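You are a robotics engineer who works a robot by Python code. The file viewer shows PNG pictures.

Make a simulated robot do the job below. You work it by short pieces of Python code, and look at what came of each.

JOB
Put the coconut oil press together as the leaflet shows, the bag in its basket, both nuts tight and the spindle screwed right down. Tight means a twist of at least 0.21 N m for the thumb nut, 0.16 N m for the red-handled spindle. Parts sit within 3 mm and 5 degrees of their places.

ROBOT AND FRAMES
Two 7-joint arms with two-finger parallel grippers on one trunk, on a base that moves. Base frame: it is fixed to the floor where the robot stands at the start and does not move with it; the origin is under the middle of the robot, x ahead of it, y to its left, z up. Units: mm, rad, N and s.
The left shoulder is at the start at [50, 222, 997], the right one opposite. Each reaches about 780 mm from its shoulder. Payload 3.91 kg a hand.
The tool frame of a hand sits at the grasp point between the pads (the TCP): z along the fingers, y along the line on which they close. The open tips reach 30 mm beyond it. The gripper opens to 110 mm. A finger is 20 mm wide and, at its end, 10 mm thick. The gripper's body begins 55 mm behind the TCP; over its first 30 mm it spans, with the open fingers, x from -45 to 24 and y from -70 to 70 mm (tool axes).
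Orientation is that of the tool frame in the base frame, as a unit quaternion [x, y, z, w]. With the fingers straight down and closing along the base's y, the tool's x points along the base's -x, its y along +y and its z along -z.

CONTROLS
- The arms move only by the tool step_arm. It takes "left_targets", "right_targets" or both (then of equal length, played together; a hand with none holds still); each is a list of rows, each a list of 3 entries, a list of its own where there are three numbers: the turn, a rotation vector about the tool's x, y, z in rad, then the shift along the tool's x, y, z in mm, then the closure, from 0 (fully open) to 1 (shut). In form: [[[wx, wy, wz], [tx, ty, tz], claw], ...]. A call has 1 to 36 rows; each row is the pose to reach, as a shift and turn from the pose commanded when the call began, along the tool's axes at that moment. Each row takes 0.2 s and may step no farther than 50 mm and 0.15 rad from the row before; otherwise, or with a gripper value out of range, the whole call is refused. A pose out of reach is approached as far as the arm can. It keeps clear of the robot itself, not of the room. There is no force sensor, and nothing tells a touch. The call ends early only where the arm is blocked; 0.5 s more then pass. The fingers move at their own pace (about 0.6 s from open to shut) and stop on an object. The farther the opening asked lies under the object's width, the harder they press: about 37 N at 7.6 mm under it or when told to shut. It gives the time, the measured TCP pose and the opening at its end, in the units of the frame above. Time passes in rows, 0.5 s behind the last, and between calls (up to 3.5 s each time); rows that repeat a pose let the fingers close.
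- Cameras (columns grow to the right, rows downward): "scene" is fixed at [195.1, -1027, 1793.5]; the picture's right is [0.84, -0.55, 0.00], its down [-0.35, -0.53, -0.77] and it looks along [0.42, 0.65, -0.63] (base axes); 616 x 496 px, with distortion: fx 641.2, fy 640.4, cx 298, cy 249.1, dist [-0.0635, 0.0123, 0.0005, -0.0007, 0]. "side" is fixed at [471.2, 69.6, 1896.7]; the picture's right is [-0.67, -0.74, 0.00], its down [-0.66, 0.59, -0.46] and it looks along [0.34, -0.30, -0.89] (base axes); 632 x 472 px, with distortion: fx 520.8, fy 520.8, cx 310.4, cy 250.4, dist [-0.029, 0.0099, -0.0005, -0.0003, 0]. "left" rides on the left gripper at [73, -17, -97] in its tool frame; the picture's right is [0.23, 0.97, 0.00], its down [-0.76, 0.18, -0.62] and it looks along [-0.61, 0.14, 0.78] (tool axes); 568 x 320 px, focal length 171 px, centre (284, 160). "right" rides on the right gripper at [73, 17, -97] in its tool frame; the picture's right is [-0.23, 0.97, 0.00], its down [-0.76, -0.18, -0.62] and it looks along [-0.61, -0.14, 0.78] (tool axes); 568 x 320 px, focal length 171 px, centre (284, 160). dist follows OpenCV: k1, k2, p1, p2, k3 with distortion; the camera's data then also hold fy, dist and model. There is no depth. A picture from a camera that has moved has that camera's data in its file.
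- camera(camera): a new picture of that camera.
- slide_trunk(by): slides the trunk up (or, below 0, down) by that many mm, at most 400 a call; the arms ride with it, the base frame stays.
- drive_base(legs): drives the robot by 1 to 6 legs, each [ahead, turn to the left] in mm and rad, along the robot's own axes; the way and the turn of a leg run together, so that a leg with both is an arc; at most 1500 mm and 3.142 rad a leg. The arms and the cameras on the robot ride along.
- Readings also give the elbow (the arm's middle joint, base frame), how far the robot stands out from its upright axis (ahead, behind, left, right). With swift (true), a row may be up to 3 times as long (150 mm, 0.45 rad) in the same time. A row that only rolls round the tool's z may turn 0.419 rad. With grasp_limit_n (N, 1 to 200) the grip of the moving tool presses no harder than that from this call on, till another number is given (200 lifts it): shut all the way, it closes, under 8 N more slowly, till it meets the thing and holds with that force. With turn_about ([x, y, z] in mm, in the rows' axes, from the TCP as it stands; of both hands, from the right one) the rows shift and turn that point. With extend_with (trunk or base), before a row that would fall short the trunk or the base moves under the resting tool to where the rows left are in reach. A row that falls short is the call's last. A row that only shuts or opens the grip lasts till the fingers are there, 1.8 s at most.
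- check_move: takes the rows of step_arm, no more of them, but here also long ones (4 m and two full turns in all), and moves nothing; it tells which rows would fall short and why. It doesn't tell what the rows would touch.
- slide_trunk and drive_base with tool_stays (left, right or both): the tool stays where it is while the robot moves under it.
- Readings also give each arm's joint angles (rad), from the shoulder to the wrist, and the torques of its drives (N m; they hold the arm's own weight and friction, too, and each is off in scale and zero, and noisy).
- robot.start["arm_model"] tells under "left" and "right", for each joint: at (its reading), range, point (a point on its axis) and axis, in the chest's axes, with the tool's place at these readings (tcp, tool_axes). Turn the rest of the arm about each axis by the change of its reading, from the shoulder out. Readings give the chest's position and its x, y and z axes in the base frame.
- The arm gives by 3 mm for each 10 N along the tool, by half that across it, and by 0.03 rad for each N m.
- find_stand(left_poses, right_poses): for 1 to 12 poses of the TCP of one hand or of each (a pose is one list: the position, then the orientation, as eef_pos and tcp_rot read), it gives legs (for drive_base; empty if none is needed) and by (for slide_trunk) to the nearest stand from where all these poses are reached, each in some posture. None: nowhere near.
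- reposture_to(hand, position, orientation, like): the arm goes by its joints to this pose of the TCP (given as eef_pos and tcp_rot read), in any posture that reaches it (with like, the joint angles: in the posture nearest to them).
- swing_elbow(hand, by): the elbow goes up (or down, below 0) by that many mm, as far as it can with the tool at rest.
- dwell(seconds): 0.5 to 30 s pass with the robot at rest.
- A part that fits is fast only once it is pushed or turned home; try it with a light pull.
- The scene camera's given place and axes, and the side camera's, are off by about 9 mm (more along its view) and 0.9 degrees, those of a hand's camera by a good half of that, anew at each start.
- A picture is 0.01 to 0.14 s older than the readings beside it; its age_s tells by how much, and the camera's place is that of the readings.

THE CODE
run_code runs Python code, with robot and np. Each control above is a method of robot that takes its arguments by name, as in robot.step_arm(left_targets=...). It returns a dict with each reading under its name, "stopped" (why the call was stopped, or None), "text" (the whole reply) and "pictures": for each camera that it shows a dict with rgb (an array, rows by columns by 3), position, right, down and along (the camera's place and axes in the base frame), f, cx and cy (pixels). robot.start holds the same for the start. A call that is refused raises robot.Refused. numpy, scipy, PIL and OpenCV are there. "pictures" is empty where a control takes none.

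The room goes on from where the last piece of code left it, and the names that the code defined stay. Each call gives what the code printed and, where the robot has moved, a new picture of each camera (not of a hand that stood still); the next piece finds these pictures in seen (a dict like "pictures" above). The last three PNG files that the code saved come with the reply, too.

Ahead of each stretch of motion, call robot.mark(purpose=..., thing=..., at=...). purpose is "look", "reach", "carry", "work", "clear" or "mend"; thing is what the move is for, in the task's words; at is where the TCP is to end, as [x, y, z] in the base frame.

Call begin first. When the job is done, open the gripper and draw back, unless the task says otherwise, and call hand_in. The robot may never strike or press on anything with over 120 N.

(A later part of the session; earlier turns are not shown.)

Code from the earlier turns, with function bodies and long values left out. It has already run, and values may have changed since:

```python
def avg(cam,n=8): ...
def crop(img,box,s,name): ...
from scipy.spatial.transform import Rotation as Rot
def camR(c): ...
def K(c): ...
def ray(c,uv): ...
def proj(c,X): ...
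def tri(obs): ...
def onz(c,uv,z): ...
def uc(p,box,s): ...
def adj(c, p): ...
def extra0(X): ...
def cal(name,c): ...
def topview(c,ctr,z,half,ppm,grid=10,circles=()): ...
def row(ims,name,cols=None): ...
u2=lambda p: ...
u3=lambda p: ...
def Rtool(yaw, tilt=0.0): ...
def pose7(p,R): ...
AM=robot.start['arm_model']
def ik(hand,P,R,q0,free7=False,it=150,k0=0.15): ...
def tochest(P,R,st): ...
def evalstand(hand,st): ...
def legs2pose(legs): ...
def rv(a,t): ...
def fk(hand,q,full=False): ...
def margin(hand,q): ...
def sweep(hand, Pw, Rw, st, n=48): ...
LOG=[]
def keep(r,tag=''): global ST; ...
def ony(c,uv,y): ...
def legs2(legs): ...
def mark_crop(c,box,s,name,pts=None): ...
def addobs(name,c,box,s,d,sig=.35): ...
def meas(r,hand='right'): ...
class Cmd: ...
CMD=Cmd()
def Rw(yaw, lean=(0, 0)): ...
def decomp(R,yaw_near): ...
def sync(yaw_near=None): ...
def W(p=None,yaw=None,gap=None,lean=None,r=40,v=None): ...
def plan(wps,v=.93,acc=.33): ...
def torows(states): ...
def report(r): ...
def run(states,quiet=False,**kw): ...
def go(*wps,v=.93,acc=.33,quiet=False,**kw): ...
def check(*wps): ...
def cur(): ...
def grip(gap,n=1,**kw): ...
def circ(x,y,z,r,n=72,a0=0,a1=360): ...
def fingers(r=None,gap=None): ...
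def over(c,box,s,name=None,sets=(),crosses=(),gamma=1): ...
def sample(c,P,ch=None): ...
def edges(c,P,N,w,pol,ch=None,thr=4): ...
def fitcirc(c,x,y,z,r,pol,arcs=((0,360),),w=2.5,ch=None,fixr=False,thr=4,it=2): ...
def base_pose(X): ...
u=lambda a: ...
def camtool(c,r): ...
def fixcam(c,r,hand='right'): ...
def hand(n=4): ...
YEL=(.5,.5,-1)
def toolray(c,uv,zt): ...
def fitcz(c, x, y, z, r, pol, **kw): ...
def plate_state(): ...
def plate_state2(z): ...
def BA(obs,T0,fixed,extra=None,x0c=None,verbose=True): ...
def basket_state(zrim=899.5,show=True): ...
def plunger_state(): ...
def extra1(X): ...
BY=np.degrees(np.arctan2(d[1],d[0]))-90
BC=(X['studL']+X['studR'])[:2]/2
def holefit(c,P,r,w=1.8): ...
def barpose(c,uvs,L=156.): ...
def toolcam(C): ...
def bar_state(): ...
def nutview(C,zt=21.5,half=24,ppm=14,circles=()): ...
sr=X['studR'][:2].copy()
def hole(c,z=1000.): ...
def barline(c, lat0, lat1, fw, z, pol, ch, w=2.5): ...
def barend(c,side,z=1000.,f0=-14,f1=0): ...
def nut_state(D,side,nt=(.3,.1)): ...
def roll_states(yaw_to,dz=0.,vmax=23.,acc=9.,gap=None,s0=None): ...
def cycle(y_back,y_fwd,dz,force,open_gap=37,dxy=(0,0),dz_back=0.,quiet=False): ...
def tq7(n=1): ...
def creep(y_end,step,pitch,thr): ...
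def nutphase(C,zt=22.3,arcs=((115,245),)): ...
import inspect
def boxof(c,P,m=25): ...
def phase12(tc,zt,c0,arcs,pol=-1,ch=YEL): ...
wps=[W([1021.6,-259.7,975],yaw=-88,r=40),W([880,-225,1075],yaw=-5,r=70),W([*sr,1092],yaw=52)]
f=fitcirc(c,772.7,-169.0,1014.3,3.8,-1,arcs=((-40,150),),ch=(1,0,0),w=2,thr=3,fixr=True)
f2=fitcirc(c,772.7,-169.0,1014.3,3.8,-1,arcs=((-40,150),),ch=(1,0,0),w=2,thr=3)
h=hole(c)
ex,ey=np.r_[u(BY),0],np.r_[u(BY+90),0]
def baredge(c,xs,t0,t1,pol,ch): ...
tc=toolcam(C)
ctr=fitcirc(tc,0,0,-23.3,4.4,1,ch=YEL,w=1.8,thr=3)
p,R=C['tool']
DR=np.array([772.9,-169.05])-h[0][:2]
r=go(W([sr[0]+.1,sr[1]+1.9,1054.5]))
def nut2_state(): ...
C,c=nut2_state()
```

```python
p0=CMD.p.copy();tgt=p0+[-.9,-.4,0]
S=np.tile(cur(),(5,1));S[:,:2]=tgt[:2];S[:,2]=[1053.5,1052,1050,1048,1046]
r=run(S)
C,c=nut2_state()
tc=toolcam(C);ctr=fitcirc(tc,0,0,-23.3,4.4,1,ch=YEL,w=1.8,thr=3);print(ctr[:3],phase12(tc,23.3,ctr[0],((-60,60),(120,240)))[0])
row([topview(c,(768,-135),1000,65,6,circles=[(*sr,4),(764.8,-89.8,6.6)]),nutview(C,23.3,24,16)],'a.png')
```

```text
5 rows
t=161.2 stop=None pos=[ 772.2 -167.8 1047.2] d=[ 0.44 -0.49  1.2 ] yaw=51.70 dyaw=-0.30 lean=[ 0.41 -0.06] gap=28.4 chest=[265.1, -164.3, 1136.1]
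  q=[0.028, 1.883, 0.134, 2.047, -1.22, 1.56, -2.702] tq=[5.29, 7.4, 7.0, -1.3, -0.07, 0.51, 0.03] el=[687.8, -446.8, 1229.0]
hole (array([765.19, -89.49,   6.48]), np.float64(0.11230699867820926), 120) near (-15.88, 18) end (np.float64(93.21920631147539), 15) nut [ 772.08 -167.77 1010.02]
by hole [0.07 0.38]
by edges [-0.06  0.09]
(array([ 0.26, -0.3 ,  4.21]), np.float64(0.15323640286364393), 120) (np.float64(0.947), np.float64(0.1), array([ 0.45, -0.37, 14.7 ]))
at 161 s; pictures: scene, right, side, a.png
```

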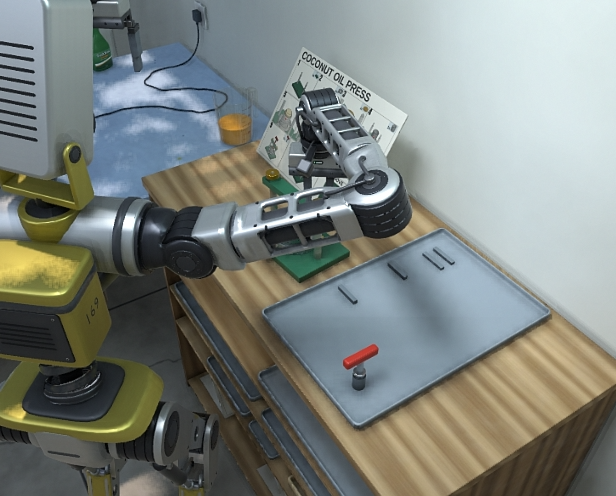

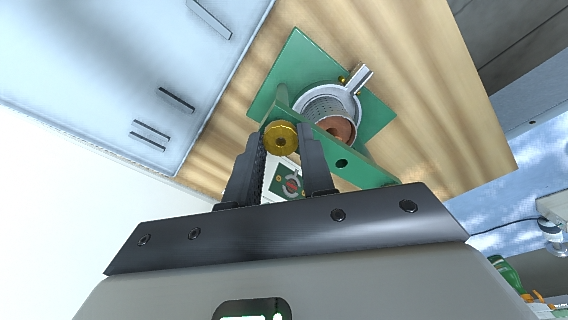

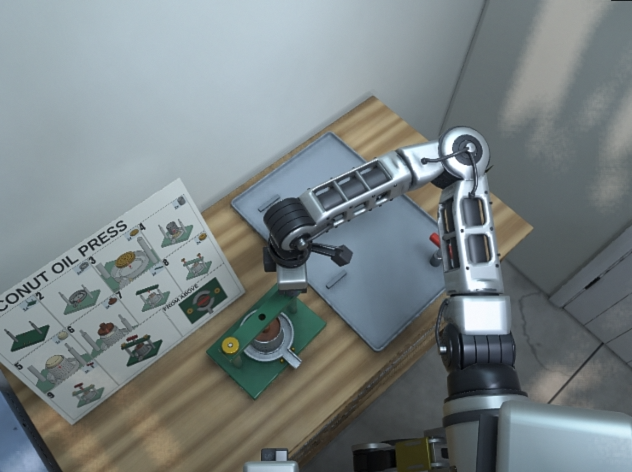

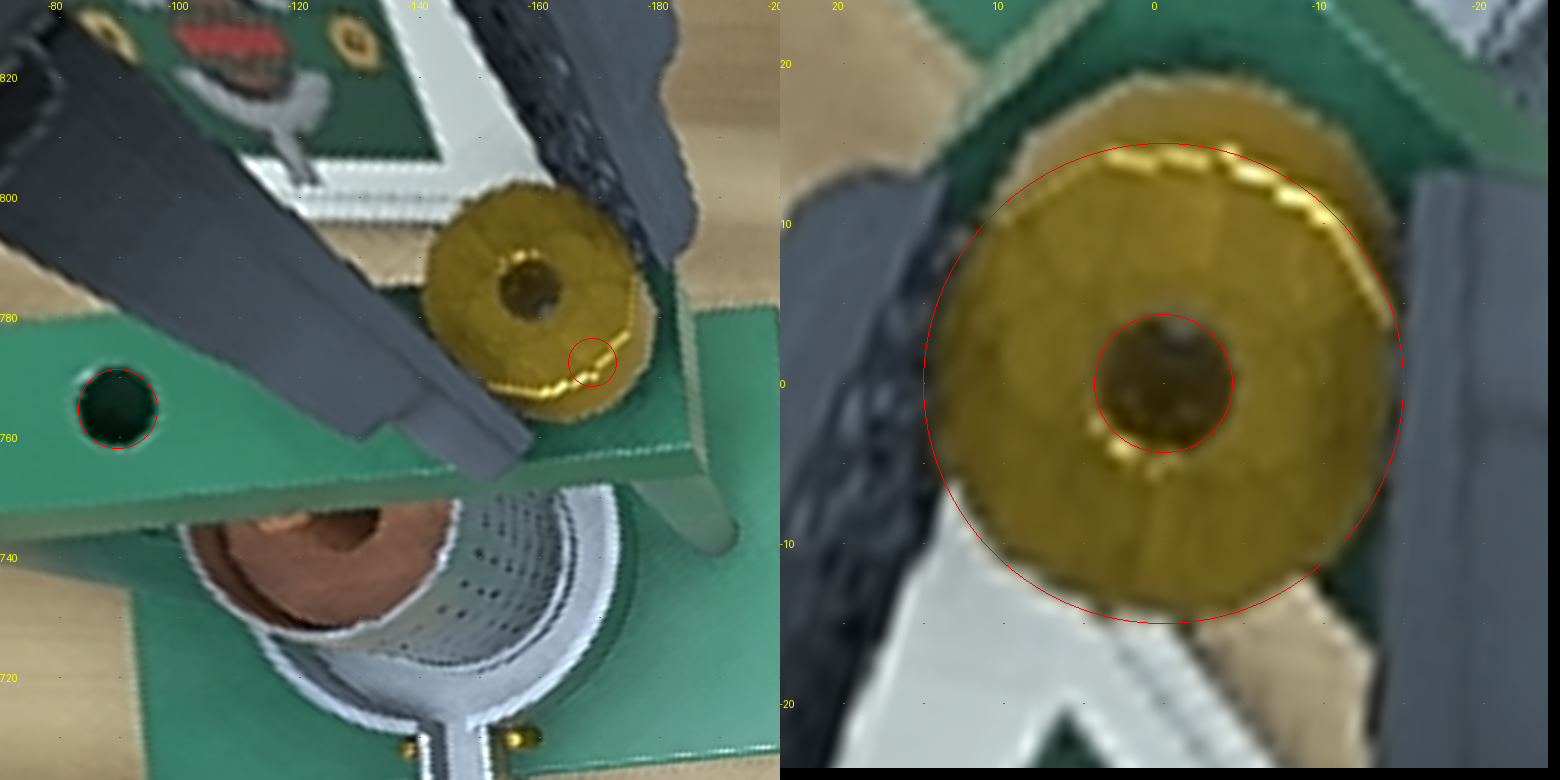

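```python
for tag,l in LOG:
    if isinstance(tag,tuple) and abs(tag[1][1]+12.5)<1: print(np.round(tag[1][:4],1),l['right_eef_pos'],l['right_joint torques'])
robot.mark(purpose='work',thing='second thumb nut',at=[*CMD.p[:2],1039])
S=np.tile(cur(),(2,1));S[:,2]=[1044,1042.5];S[:,1]+=.15
a=roll_states(-262,-3.2,vmax=16,acc=6,s0=S[-1])
r=run(np.vstack([S,a]))
C=hand();tc=toolcam(C);ctr=fitcirc(tc,0,0,-23.3,4.4,1,ch=YEL,w=1.8,thr=3);print(ctr[:3],phase12(tc,23.3,ctr[0],((-60,60),(120,240)))[0])
c=cal('right',C);print(hole(c)[:3])
nutview(C,23.3,24,16).save('a.png')
```

```text
[ 757.8  -12.6 1096.    62. ] [756.7, -12.0, 1097.7] [10.27, 4.15, 7.6, -2.15, 0.1, 0.03, 0.07]
[ 758.5  -12.7 1053.5   62. ] [759.3, -13.0, 1054.6] [10.83, 3.31, 7.7, -1.97, -0.01, 0.07, 0.03]
[ 757.8  -12.7 1046.    62. ] [758.0, -13.1, 1047.2] [10.89, 3.65, 7.71, -1.92, -0.01, 0.09, 0.02]
[ 757.8  -12.8 1042.5   62. ] [758.6, -12.3, 1044.2] [9.67, 3.73, 6.53, -1.46, 0.23, 0.45, -0.01]
[ 757.8  -12.8 1042.   -58. ] [759.3, -13.4, 1042.2] [12.51, 4.23, 7.89, -2.7, 0.05, -0.08, 0.07]
[ 757.8  -12.8 1038.7 -258. ] [757.6, -12.0, 1041.6] [10.18, 3.74, 4.57, -1.96, -0.16, 0.49, 0.08]
[ 757.8  -12.4 1038.2 -264. ] [758.4, -14.1, 1039.1] [11.53, 3.82, 5.45, -3.03, -0.5, 0.24, 0.06]
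[ 758.2  -12.  1037.1 -264. ] [757.9, -11.6, 1038.3] [12.08, 3.84, 6.12, -3.47, -0.75, -0.2, 0.07]
[ 758.2  -12.  1035.9 -264. ] [758.4, -12.9, 1037.5] [11.58, 3.65, 5.52, -2.91, -0.52, 0.25, 0.07]
[ 758.2  -12.  1034.8 -264. ] [757.9, -12.3, 1035.9] [11.24, 4.0, 6.46, -3.47, -0.62, -0.39, 0.28]
[ 758.2  -12.  1034.8 -268. ] [757.9, -11.9, 1035.9] [10.99, 3.67, 6.4, -3.74, -0.52, -0.25, 0.24]
[ 758.2  -12.  1034.8 -225. ] [758.3, -14.2, 1036.0] [11.15, 3.71, 7.87, -2.72, -0.19, -0.32, -0.06]
[ 758.2  -12.  1034.8 -231. ] [758.1, -14.1, 1036.0] [11.5, 4.06, 7.17, -3.06, -0.03, -0.5, 0.54]
[ 758.2  -12.  1034.8 -231. ] [758.5, -11.8, 1035.6] [11.26, 3.57, 6.8, -2.06, 0.01, 0.1, 0.07]
24 rows
t=166.5 stop=None pos=[ 771.7 -166.6 1040.4] d=[-0.06  0.56  1.1 ] yaw=-261.89 dyaw=0.11 lean=[0. 0.] gap=28.4 chest=[263.3, -164.7, 1137.1]
  q=[-0.007, 2.335, -0.152, 2.049, -0.902, 1.136, 2.548] tq=[3.3, 6.39, 5.19, -1.95, -0.05, -0.13, 0.1] el=[642.6, -401.0, 1342.0]
(array([1.27, 0.26, 3.24]), np.float64(0.17496258931335484), 120) (np.float64(1.645), np.float64(-0.7), array([ 1.67, -0.13, 16.  ]))
(array([765.23, -89.54,   6.34]), np.float64(0.09107430395433536), 120)
at 166 s; pictures: scene, right, side, a.png
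```

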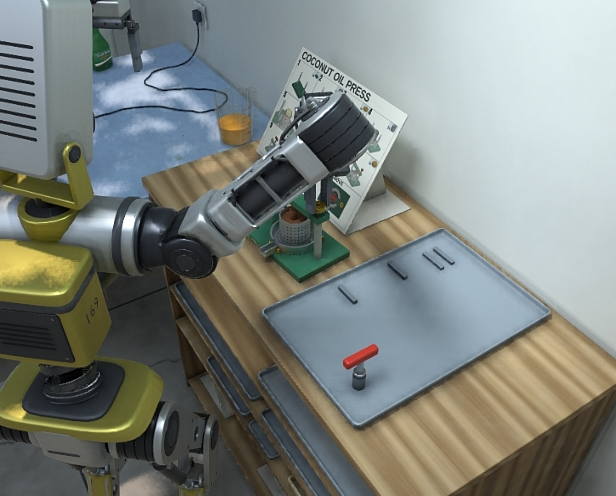

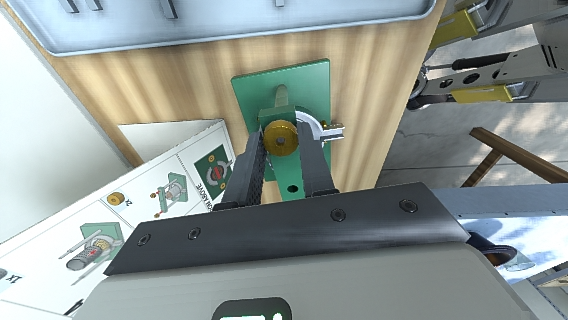

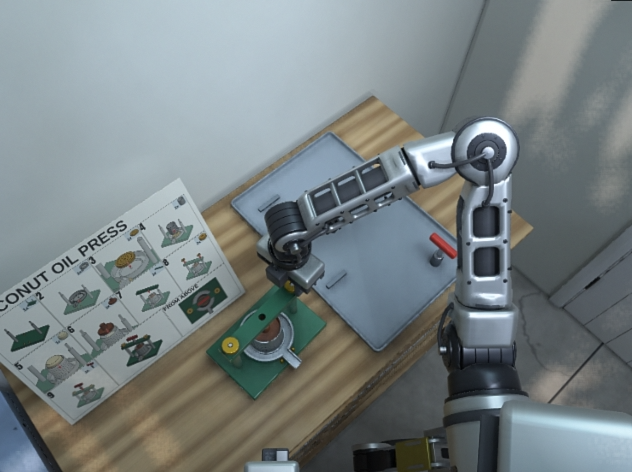

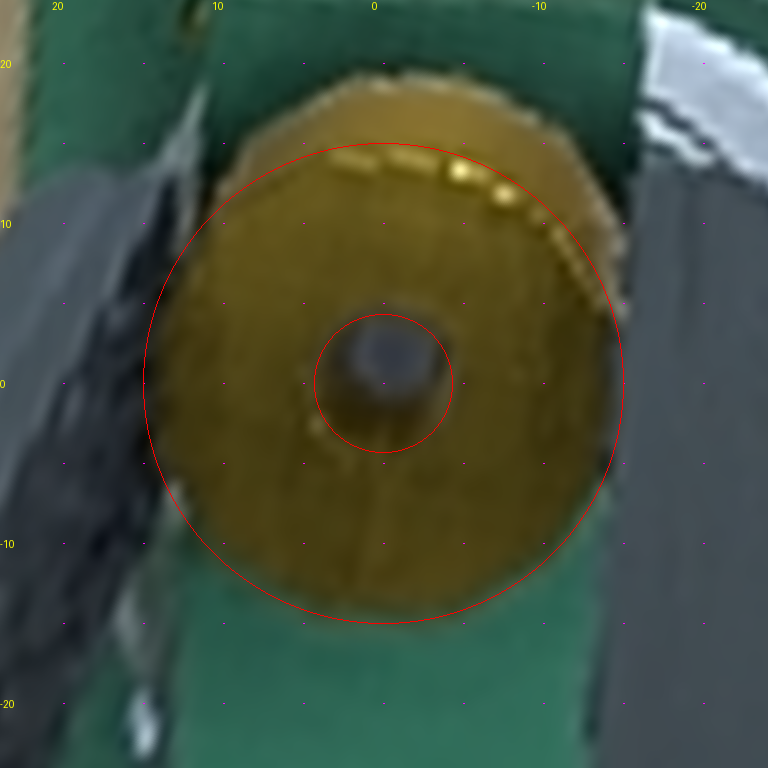

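```python
r=cycle(38,-277,-1.1,11,dz_back=0.)
C=hand();nutview(C,23.3,24,16).save('a.png')
tc=toolcam(C);print(fitcirc(tc,1,0,-23.3,3.1,-1,ch=(-1,0,1),w=1.8,thr=1.5)[:3]);print(nutphase(C,23.3))
```

```text
33 rows
33 rows
t=174.6 stop=None pos=[ 772.1 -168.  1039. ] d=[ 0.34 -0.84  0.8 ] yaw=-277.29 dyaw=-0.29 lean=[0.17 0.15] gap=28.9 chest=[263.4, -164.7, 1137.3]
  q=[-0.019, 2.363, -0.168, 2.051, -0.878, 1.105, 2.794] tq=[5.16, 6.74, 6.48, -2.99, 0.26, -0.5, 0.06] el=[636.8, -396.4, 1348.7]
(array([ 0.61, -0.06,  3.3 ]), np.float64(0.14481749756497186), 120)
(np.float64(2.0), array([-0.17,  0.28, 15.14]), 0.138, array([ 0.61, -0.06,  3.3 ]))
at 175 s; pictures: scene, right, side, a.png
```

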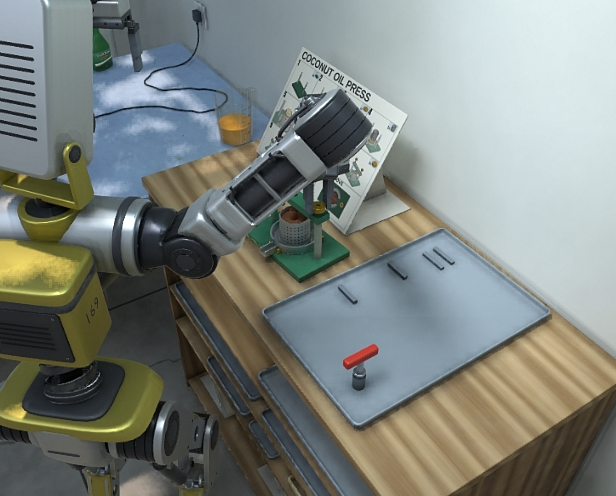

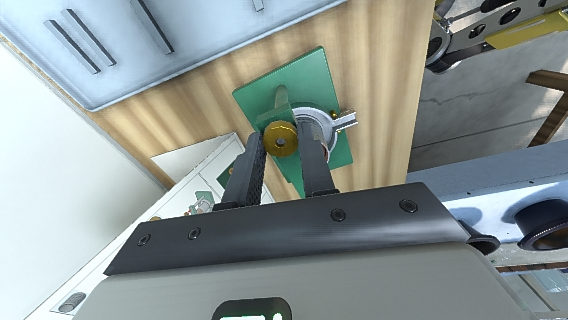

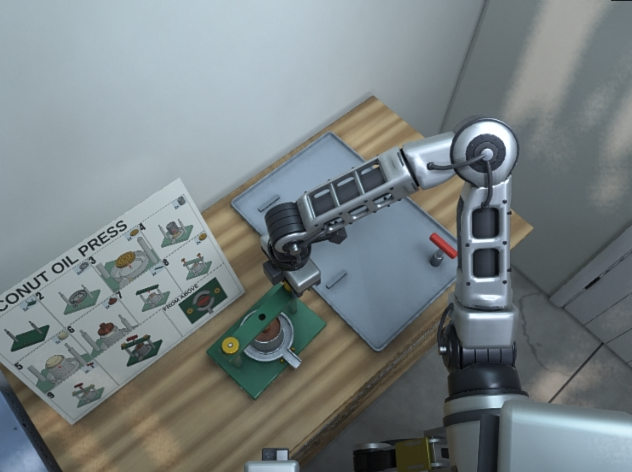

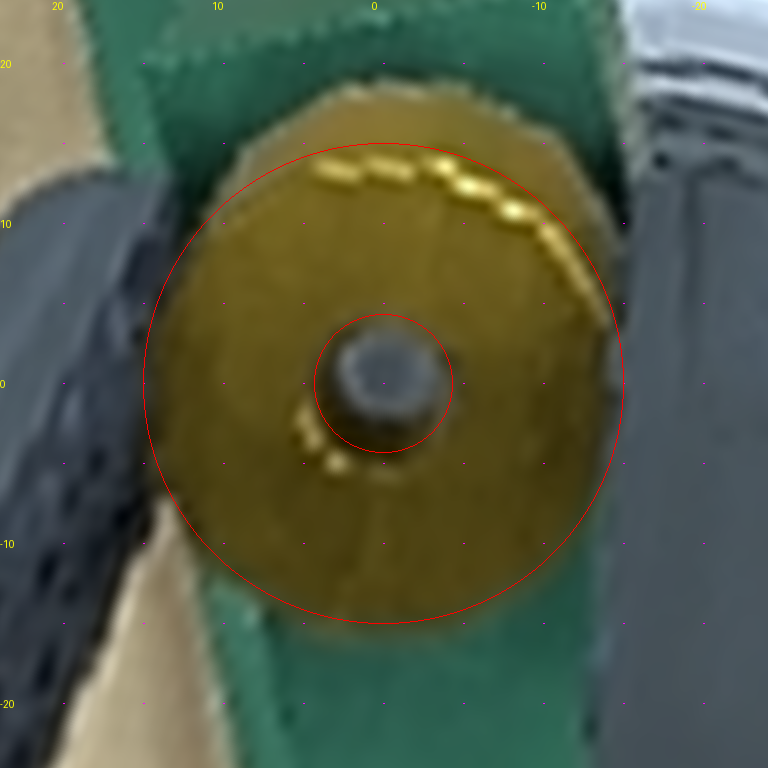

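```python
r=cycle(23,-277,-1.04,11)
C=hand();nutview(C,23.3,24,16).save('a.png')
tc=toolcam(C);print(fitcirc(tc,0,0,-23.3,3.1,-1,ch=(-1,0,1),w=1.8,thr=1.5)[:3]);print(nutphase(C,23.3))
```

```text
33 rows
33 rows
t=182.5 stop=None pos=[ 772.3 -168.3 1036.6] d=[ 0.54 -1.14 -0.56] yaw=-276.97 dyaw=0.03 lean=[0.41 0.06] gap=28.9 chest=[263.3, -164.4, 1136.8]
  q=[-0.002, 2.327, -0.161, 2.056, -0.913, 1.124, 2.813] tq=[5.4, 7.17, 5.33, -3.03, -0.35, 0.04, 0.09] el=[644.6, -398.1, 1338.4]
(array([-0.4 ,  0.13,  3.54]), np.float64(0.08740764255701294), 120)
(np.float64(1.1), array([-0.49,  0.21, 15.25]), 0.118, array([-0.4 ,  0.13,  3.54]))
at 182 s; pictures: scene, side, a.png
```

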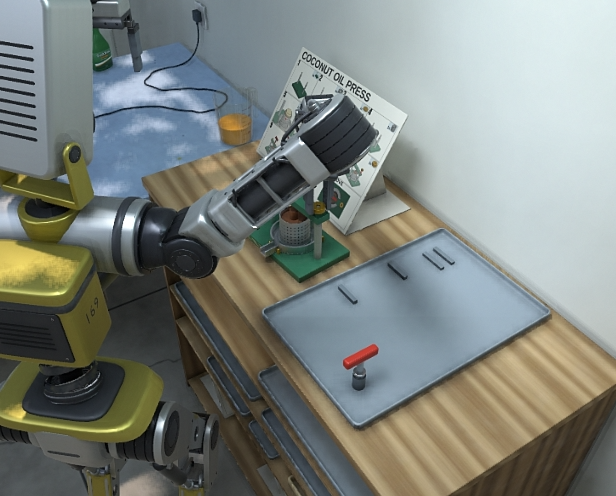

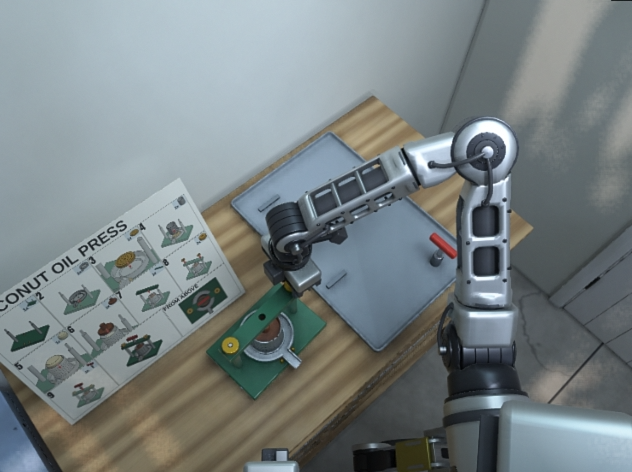

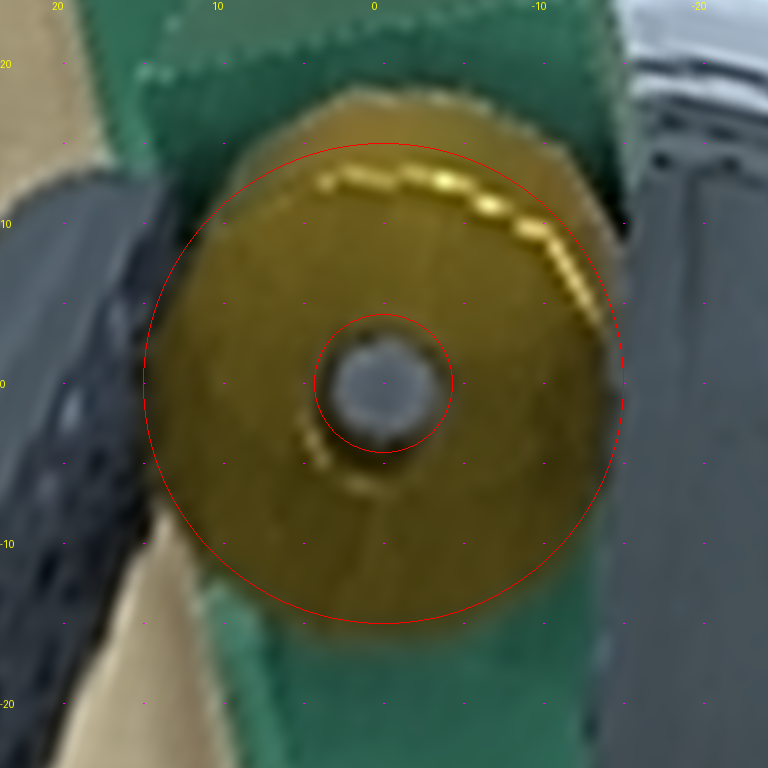

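```python
r=cycle(23,-67,-.3,12,dz_back=-.2)
print(tq7())
if abs(tq7())<.17:
    hit=creep(-277,52.5,1.25,.17);print(hit)
C=hand();nutview(C,23.3,24,16).save('a.png')
tc=toolcam(C);print(nutphase(C,23.3))
```

```text
23 rows
23 rows
t=188.6 stop=None pos=[ 772.3 -168.5 1036.9] d=[ 0.54 -1.34  0.24] yaw=-67.16 dyaw=-0.16 lean=[-0.32 -0.06] gap=28.9 chest=[264.3, -165.4, 1138.3]
  q=[-0.033, 1.831, 0.187, 2.054, -1.271, 1.588, -0.604] tq=[5.33, 7.52, 8.76, -1.05, 0.5, -0.55, 0.08] el=[694.8, -447.2, 1219.2]
0.08
yaw -120 dyaw -0.09 z 1037.7 gap 28.9 tq [5.17, 7.53, 8.76, -1.42, 0.4, -0.56, 0.06]
yaw -172 dyaw -0.20 z 1037.5 gap 28.9 tq [5.16, 7.52, 8.32, -1.97, -0.1, -0.35, 0.06]
yaw -224 dyaw -0.17 z 1036.0 gap 28.9 tq [5.04, 7.55, 7.54, -2.3, -0.13, -0.44, 0.07]
yaw -277 dyaw -0.22 z 1035.8 gap 28.9 tq [4.67, 6.84, 6.39, -2.29, 0.33, -0.07, 0.09]
False
(np.float64(3.1), array([ 0.21,  0.23, 15.46]), 0.127, array([-0.38,  0.32,  3.59]))
at 193 s; pictures: scene, side, a.png
```

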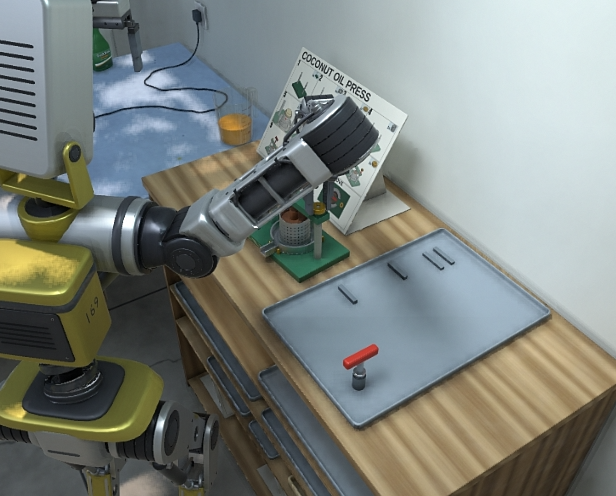

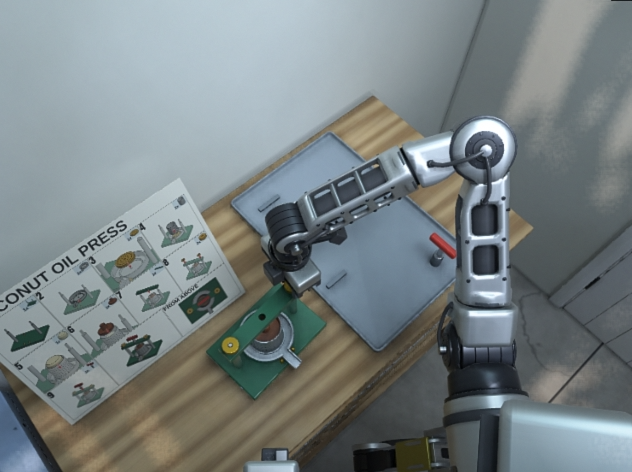

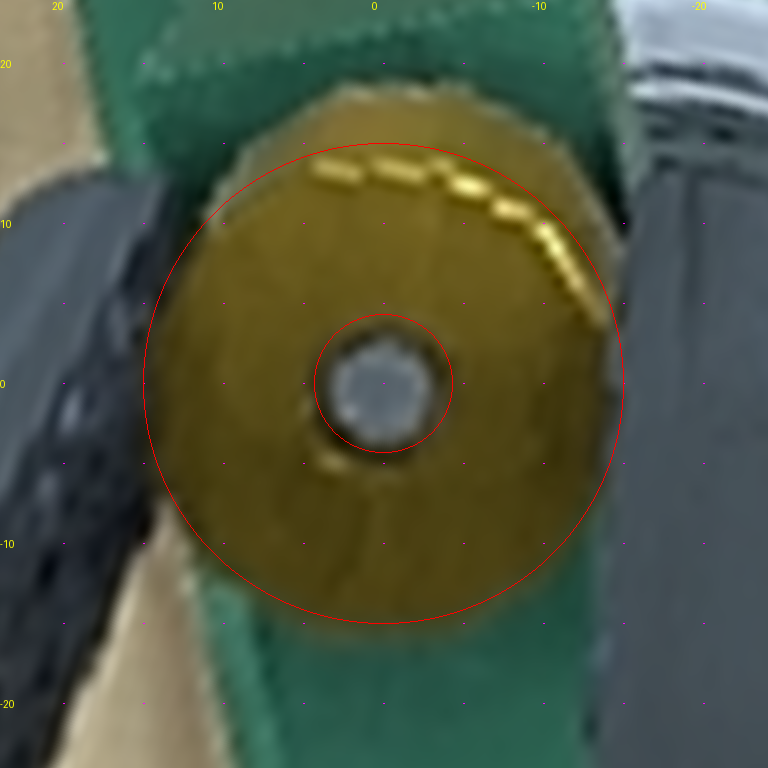

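```python
r=cycle(23,-22,-.15,12,dz_back=0.)
if abs(tq7())<.17:
    hit=creep(-277,45,1.25,.17);print(hit)
C=hand();nutview(C,23.3,24,16).save('a.png')
tc=toolcam(C);print(nutphase(C,23.3))
```

```text
21 rows
21 rows
t=198.6 stop=None pos=[ 772.1 -168.6 1036.1] d=[ 0.34 -1.44  0.32] yaw=-22.01 dyaw=-0.01 lean=[0.13 0.09] gap=28.9 chest=[264.8, -164.5, 1137.8]
  q=[-0.077, 1.77, 0.267, 2.056, -1.307, 1.641, -1.379] tq=[5.79, 7.72, 7.73, -0.33, 0.65, -0.24, 0.04] el=[701.3, -446.1, 1203.0]
yaw -67 dyaw 0.26 z 1037.4 gap 28.9 tq [5.93, 7.21, 8.63, -1.01, 0.53, -0.65, 0.11]
yaw -112 dyaw -0.02 z 1037.3 gap 28.9 tq [5.19, 7.57, 8.57, -1.68, -0.05, -0.41, 0.07]
yaw -157 dyaw -0.04 z 1036.5 gap 28.9 tq [5.73, 7.94, 8.66, -1.77, -0.15, -0.57, 0.07]
yaw -202 dyaw 0.21 z 1036.3 gap 28.8 tq [5.19, 7.83, 7.67, -2.7, -0.4, -0.36, 0.24]
True
(np.float64(0.4), array([-1.22, -0.1 , 15.12]), 0.095, array([-1.11, -0.15,  4.19]))
at 203 s; pictures: scene, right, side, a.png
```

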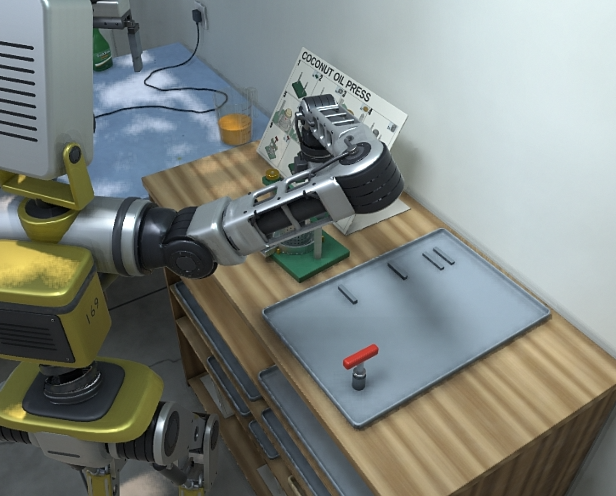

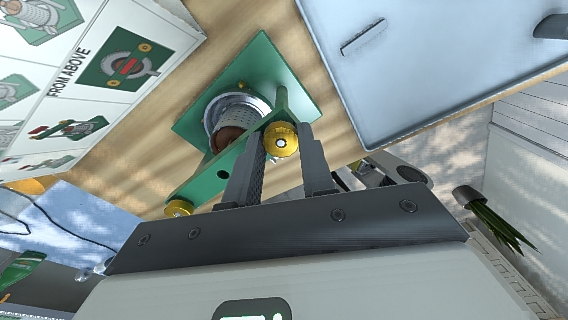

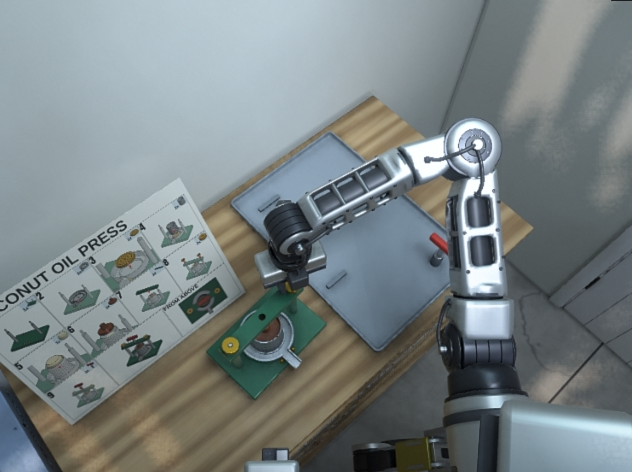

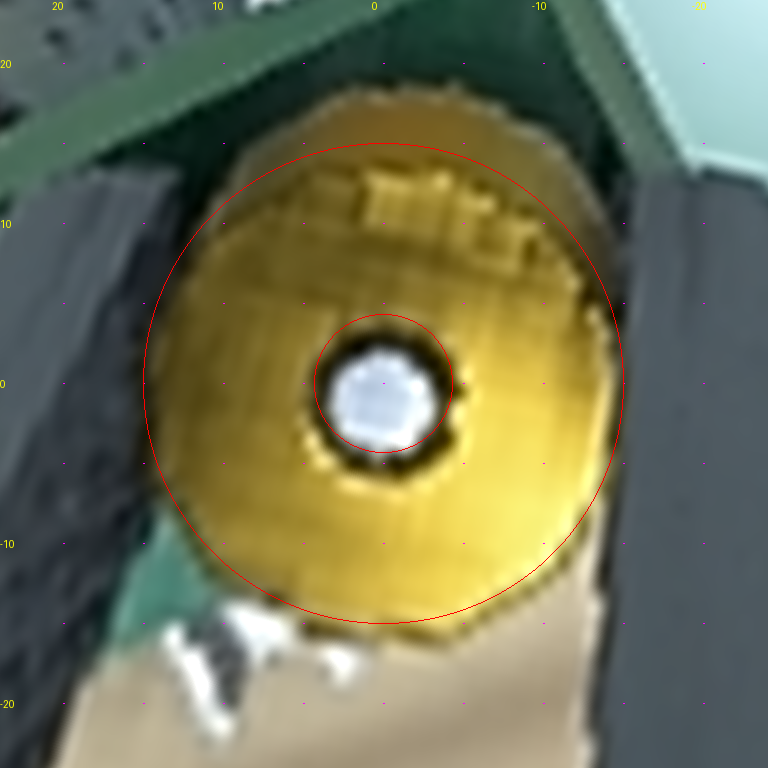

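```python
S=np.tile(cur(),(3,1));S[:,3]-=[0,2,4]
r=run(S,grasp_limit_n=32)
print(nutphase(hand(),23.3))
n=0
while abs(tq7())<.42 and n<5:
    creep(CMD.yaw-3,3,1.25,.42);n+=1;print(nutphase(hand(),23.3))
```

```text
3 rows
t=203.9 stop=None pos=[ 772.  -167.6 1036.3] d=[ 0.24 -0.44  1.14] yaw=-205.54 dyaw=0.46 lean=[0.03 0.11] gap=28.0 chest=[263.8, -163.5, 1137.7]
  q=[0.03, 2.068, -0.023, 2.056, -1.117, 1.354, 1.717] tq=[4.94, 7.86, 6.74, -2.68, -0.44, 0.05, 0.36] el=[672.4, -429.5, 1280.5]
(np.float64(1.6), array([-1.21,  0.01, 15.21]), 0.096, array([-1.39, -0.17,  4.19]))
yaw -209 dyaw 0.51 z 1036.3 gap 28.0 tq [4.7, 7.9, 7.29, -2.23, 0.12, 0.1, 0.45]
(np.float64(2.3), array([-1.21,  0.  , 15.28]), 0.113, array([-1.42, -0.19,  4.12]))
at 204 s; pictures: scene, right, side
```

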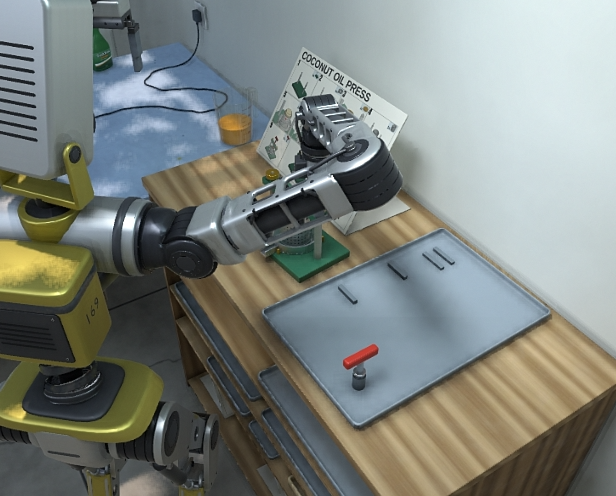

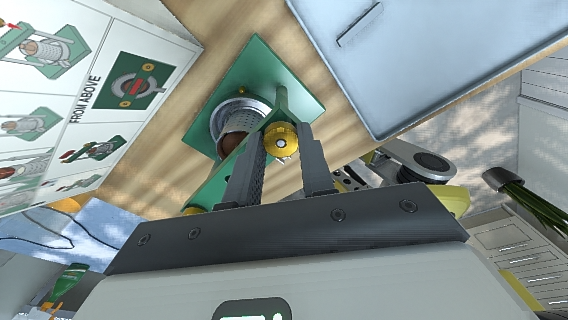

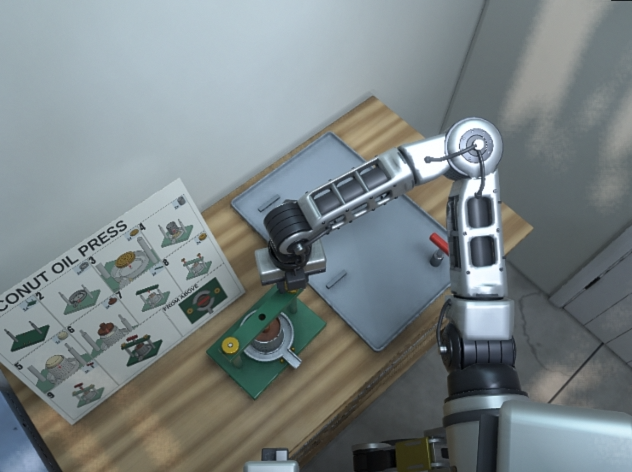

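```python
print(np.array(AM['right']['range']))
q=lambda yaw:Rot.from_matrix(Rw(yaw,np.zeros(2))).as_quat().tolist()
poses=[[[652.5,-479.5,953],q(-180)],[[652.5,-479.5,1010],q(-180)],[[765,-90,1105],q(40)],[[765,-90,1045],q(-200)]]
r=robot.find_stand(right_poses=[a+b for a,b in poses]);print(r['text'])
def best(P,yaw,st):
    res=sweep('right',np.array(P,float),Rw(yaw,np.zeros(2)),st,n=72)
    res=[x for x in res if x[2][2]>st[3]-20 and x[1][1]>0]
    if not res: return None
    return max(res,key=lambda x:x[0])
for hd in (48.7,44,40,36,32):
  for zc in (1138,1080,1200):
    st=(264,-164,hd,zc);o=[]
    for P in ([652.5,-479.5,953],[652.5,-479.5,1010],[690,-330,1090],[765,-90,1105],[765,-90,1045]):
        b=best(P,-180,st);o.append('  -- ' if b is None else f'{b[0]:.2f}/el{b[2][2]:.0f}/q4 {b[1][3]:.2f}')
    print(hd,zc,o)
```

```text
[[-1.15  2.97]
 [-0.4   2.57]
 [-2.57  2.57]
 [ 0.03  2.51]
 [-2.86  2.86]
 [-2.01  2.01]
 [-3.    3.  ]]
legs: []
by: 0.0
48.7 1138 ['0.86/el1265/q4 2.28', '0.76/el1297/q4 2.26', '0.22/el1227/q4 2.31', '0.41/el1292/q4 1.84', '0.51/el1256/q4 1.93']
48.7 1080 ['0.75/el1241/q4 2.26', '0.68/el1259/q4 2.19', '0.18/el1195/q4 2.18', '0.32/el1251/q4 1.72', '0.41/el1233/q4 1.85']
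48.7 1200 ['0.85/el1295/q4 2.26', '0.88/el1320/q4 2.29', '0.28/el1229/q4 2.41', '0.51/el1317/q4 1.94', '0.49/el1315/q4 1.98']
44 1138 ['0.81/el1280/q4 2.30', '0.72/el1290/q4 2.28', '0.31/el1233/q4 2.29', '0.37/el1267/q4 1.77', '0.43/el1227/q4 1.86']
44 1080 ['0.72/el1233/q4 2.28', '0.65/el1250/q4 2.21', '0.25/el1219/q4 2.16', '0.30/el1245/q4 1.65', '0.37/el1208/q4 1.78']
44 1200 ['0.78/el1332/q4 2.28', '0.82/el1335/q4 2.30', '0.38/el1274/q4 2.39', '0.43/el1288/q4 1.87', '0.52/el1263/q4 1.91']
40 1138 ['0.71/el1300/q4 2.31', '0.63/el1248/q4 2.28', '0.37/el1252/q4 2.27', '0.39/el1274/q4 1.71', '0.45/el1233/q4 1.80']
40 1080 ['0.63/el1191/q4 2.28', '0.57/el1228/q4 2.21', '0.27/el1237/q4 2.14', '0.32/el1251/q4 1.58', '0.40/el1215/q4 1.71']
40 1200 ['0.74/el1241/q4 2.29', '0.72/el1356/q4 2.31', '0.46/el1291/q4 2.36', '0.45/el1294/q4 1.80', '0.56/el1268/q4 1.85']
36 1138 ['0.62/el1320/q4 2.31', '0.52/el1226/q4 2.28', '0.43/el1269/q4 2.24', '0.41/el1279/q4 1.64', '0.49/el1255/q4 1.73']
36 1080 ['0.52/el1170/q4 2.28', '0.48/el1206/q4 2.21', '0.33/el1237/q4 2.11', '0.34/el1256/q4 1.51', '0.42/el1220/q4 1.64']
36 1200 ['0.67/el1290/q4 2.29', '0.64/el1392/q4 2.31', '0.52/el1306/q4 2.33', '0.49/el1316/q4 1.73', '0.58/el1272/q4 1.78']
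32 1138 ['0.55/el1339/q4 2.30', '0.44/el1372/q4 2.28', '0.46/el1283/q4 2.20', '0.44/el1298/q4 1.57', '0.52/el1259/q4 1.66']
32 1080 ['0.44/el1315/q4 2.27', '0.34/el1166/q4 2.20', '0.36/el1252/q4 2.07', '0.37/el1272/q4 1.44', '0.44/el1239/q4 1.57']
32 1200 ['0.58/el1319/q4 2.28', '0.56/el1397/q4 2.30', '0.55/el1319/q4 2.29', '0.52/el1320/q4 1.66', '0.59/el1275/q4 1.70']
at 204 s; pictures: scene, side
```

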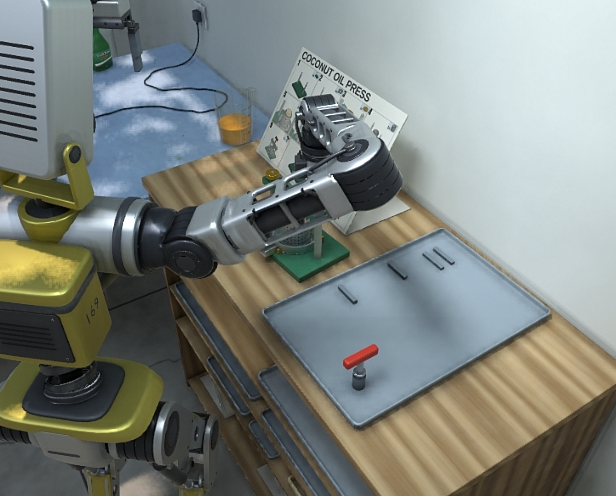

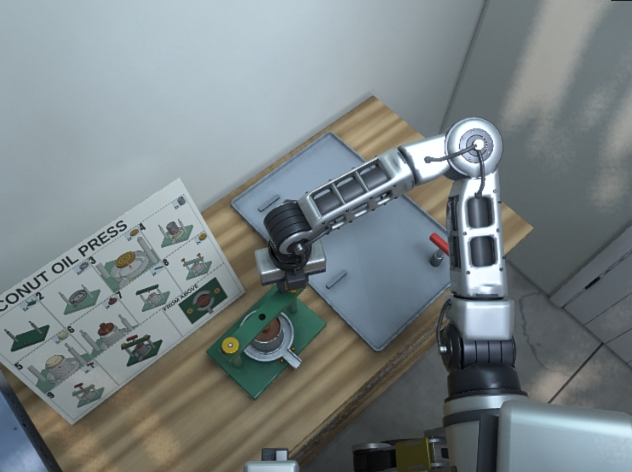

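```python
SP=np.array([652.7,-479.4])
for yw in (-180,0):
  for via in ([750,-330,1040],[720,-330,1040],[790,-400,1030],[690,-330,1030]):
    print(yw,via,end=' ')
    check(W([*CMD.p[:2],1062],gap=37,r=20),W(via,yaw=(-209+yw)/2,r=80),W([*SP,1000],yaw=yw,gap=45,r=25),W([*SP,953]))
for tag,l in LOG[:22]:
    if isinstance(tag,tuple): print(np.round(tag[1],1),l['right_joint angles'],l['right_elbow'],l['chest position'],l['robot x, y, heading'])
```

```text
-180 [750, -330, 1040] 12 rows: right hand would fall short: row 9, 10, 11, 12 (row 9: joint 2, 6 at its end (1 is at the shoulder); short by 16.0 mm and 0.017 rad; another posture of the arm reaches the last pose; with extend_with the robot looks for a place from which the rows are in reach)
-180 [720, -330, 1040] 12 rows: right hand would fall short: row 9, 10, 11, 12 (row 9: joint 2, 6 at its end (1 is at the shoulder); short by 21.0 mm and 0.035 rad; another posture of the arm reaches the last pose; with extend_with the robot looks for a place from which the rows are in reach)
-180 [790, -400, 1030] 13 rows: right hand would fall short: row 10, 11, 12, 13 (row 10: joint 2, 6 at its end (1 is at the shoulder); short by 12.0 mm and 0.017 rad; another posture of the arm reaches the last pose; with extend_with the robot looks for a place from which the rows are in reach)
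-180 [690, -330, 1030] 12 rows: right hand would fall short: row 9, 10, 11, 12 (row 9: joint 2, 6 at its end (1 is at the shoulder); short by 28.0 mm and 0.052 rad; another posture of the arm reaches the last pose; with extend_with the robot looks for a place from which the rows are in reach)
0 [750, -330, 1040] 31 rows: right hand would fall short: row 26, 27, 28, 29, 30, 31 (row 26: joint 2, 6 at its end (1 is at the shoulder); short by 8.0 mm and 0.07 rad; another posture of the arm reaches the last pose; with extend_with the robot looks for a place from which the rows are in reach)
0 [720, -330, 1040] 31 rows: right hand would fall short: row 26, 27, 28, 29, 30, 31 (row 26: joint 2, 6 at its end (1 is at the shoulder); short by 15.0 mm and 0.157 rad; another posture of the arm reaches the last pose; with extend_with the robot looks for a place from which the rows are in reach)
0 [790, -400, 1030] 31 rows: right hand would fall short: row 26, 27, 28, 29, 30, 31 (row 26: joint 2, 6 at its end (1 is at the shoulder); short by 7.0 mm and 0.07 rad; another posture of the arm reaches the last pose; with extend_with the robot looks for a place from which the rows are in reach)
0 [690, -330, 1030] 31 rows: right hand would fall short: row 25, 26, 27, 28, 29, 30, 31 (row 25: joint 2, 6 at its end (1 is at the shoulder); short by 13.0 mm and 0.14 rad; another posture of the arm reaches the last pose; with extend_with the robot looks for a place from which the rows are in reach)
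[ 776.  -521.   960.  -203.7    0.     0.    22. ] [0.38, 2.26, -1.084, 1.775, -0.937, 0.963, 0.571] [531.2, -546.2, 1303.6] [254.5, -174.3, 1136.8] [256.9, -175.1, 0.661]
[ 776.7 -518.5  900.  -203.7    0.     0.     0. ] [0.319, 2.145, -1.138, 1.768, -1.007, 0.82, 0.616] [561.4, -550.6, 1278.8] [254.5, -174.3, 1136.8] [256.9, -175.1, 0.661]
[ 821.3  -84.9 1050.   -84.7    0.     0.     0. ] [-0.833, 2.505, 0.71, 1.431, -0.942, 1.346, -0.541] [681.6, -333.9, 1294.0] [254.6, -174.2, 1136.4] [256.9, -175.1, 0.661]
[819.7 -86.3 936.  -84.7   0.    0.    0. ] [-1.028, 2.489, 0.656, 1.511, -1.058, 1.089, -0.475] [705.1, -323.8, 1251.6] [254.8, -174.3, 1136.9] [256.9, -175.1, 0.661]
[817.6 -84.4 911.5 -84.7   0.    0.    0. ] [-1.073, 2.505, 0.649, 1.503, -1.066, 1.045, -0.466] [710.2, -314.1, 1244.9] [254.2, -174.5, 1137.1] [256.9, -175.1, 0.661]
[817.6 -84.4 913.  -84.7   0.    0.   12. ] [-1.073, 2.505, 0.648, 1.504, -1.066, 1.042, -0.464] [707.5, -315.4, 1239.1] [254.6, -174.3, 1136.9] [256.9, -175.1, 0.661]
[ 653.6 -410.6  945.   -90.     0.     0.    74. ] [-1.04, 0.869, 1.29, 2.431, -1.691, 1.915, -0.73] [453.2, -600.9, 1044.8] [254.2, -174.1, 1138.0] [256.9, -175.1, 0.661]
[ 654.3 -410.2  894.5  -90.     0.     0.     0. ] [-1.016, 0.801, 1.082, 2.409, -1.878, 1.806, -0.791] [440.6, -595.7, 1027.0] [255.1, -175.1, 1137.2] [256.9, -175.1, 0.661]
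[ 764.8  -91.3 1000.     5.4    0.     0.     0. ] [-0.977, 2.327, 0.942, 1.733, -1.203, 1.354, -1.833] [702.0, -366.4, 1248.7] [255.3, -175.1, 1137.5] [256.9, -175.1, 0.661]
[764.2 -88.9 924.    5.4   0.    0.    0. ] [-1.07, 2.382, 0.81, 1.754, -1.264, 1.138, -1.792] [707.0, -347.7, 1231.2] [255.3, -175.1, 1136.7] [256.9, -175.1, 0.661]
[767.3 -88.9 922.    5.4   0.    0.    0. ] [-1.08, 2.384, 0.808, 1.737, -1.262, 1.134, -1.808] [709.9, -351.1, 1231.0] [255.2, -175.1, 1136.7] [256.9, -175.1, 0.661]
[766.5 -88.6 915.8   5.4   0.    0.    0. ] [-1.089, 2.386, 0.805, 1.737, -1.267, 1.122, -1.805] [713.6, -345.5, 1231.4] [255.1, -175.2, 1136.7] [256.9, -175.1, 0.661]
[766.5 -88.6 915.8   5.4   0.    0.   67. ] [-1.089, 2.386, 0.805, 1.738, -1.271, 1.119, -1.803] [713.6, -345.5, 1231.4] [255.0, -175.1, 1136.7] [257.0, -175.1, 0.661]
[ 948.1 -382.1 1040.   -12.     0.     0.    84. ] [-0.796, 1.983, 0.696, 0.998, -1.255, 1.611, -2.564] [675.4, -469.1, 1212.7] [253.8, -174.3, 1135.1] [256.9, -175.1, 0.661]
[ 948.3 -381.7  936.   -12.     0.     0.     0. ] [-0.403, 1.333, 0.686, 1.264, -1.864, 1.756, -2.539] [678.4, -472.2, 1079.4] [264.9, -164.3, 1138.0] [262.8, -166.5, 0.85]
[ 765.8  -91.5 1000.     5.4    0.     0.     0. ] [-0.654, 2.026, 0.641, 1.962, -1.258, 1.379, -1.747] [728.7, -373.7, 1239.3] [265.0, -164.2, 1137.7] [262.8, -166.4, 0.85]
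[764.3 -91.8 966.5   5.4   0.    0.    0. ] [-0.738, 2.009, 0.632, 1.988, -1.33, 1.307, -1.721] [730.8, -371.1, 1229.1] [265.0, -164.2, 1137.9] [262.8, -166.5, 0.85]
[764.3 -90.3 954.    5.4   0.    0.    0. ] [-0.766, 2.019, 0.62, 1.99, -1.347, 1.269, -1.71] [733.0, -366.2, 1228.0] [264.8, -164.3, 1137.9] [262.8, -166.5, 0.85]
[764.3 -90.3 954.    5.4   0.    0.   78. ] [-0.766, 2.018, 0.62, 1.99, -1.349, 1.269, -1.71] [733.0, -366.2, 1228.0] [264.9, -164.2, 1137.9] [262.8, -166.4, 0.85]
at 204 s; pictures: scene, side
```

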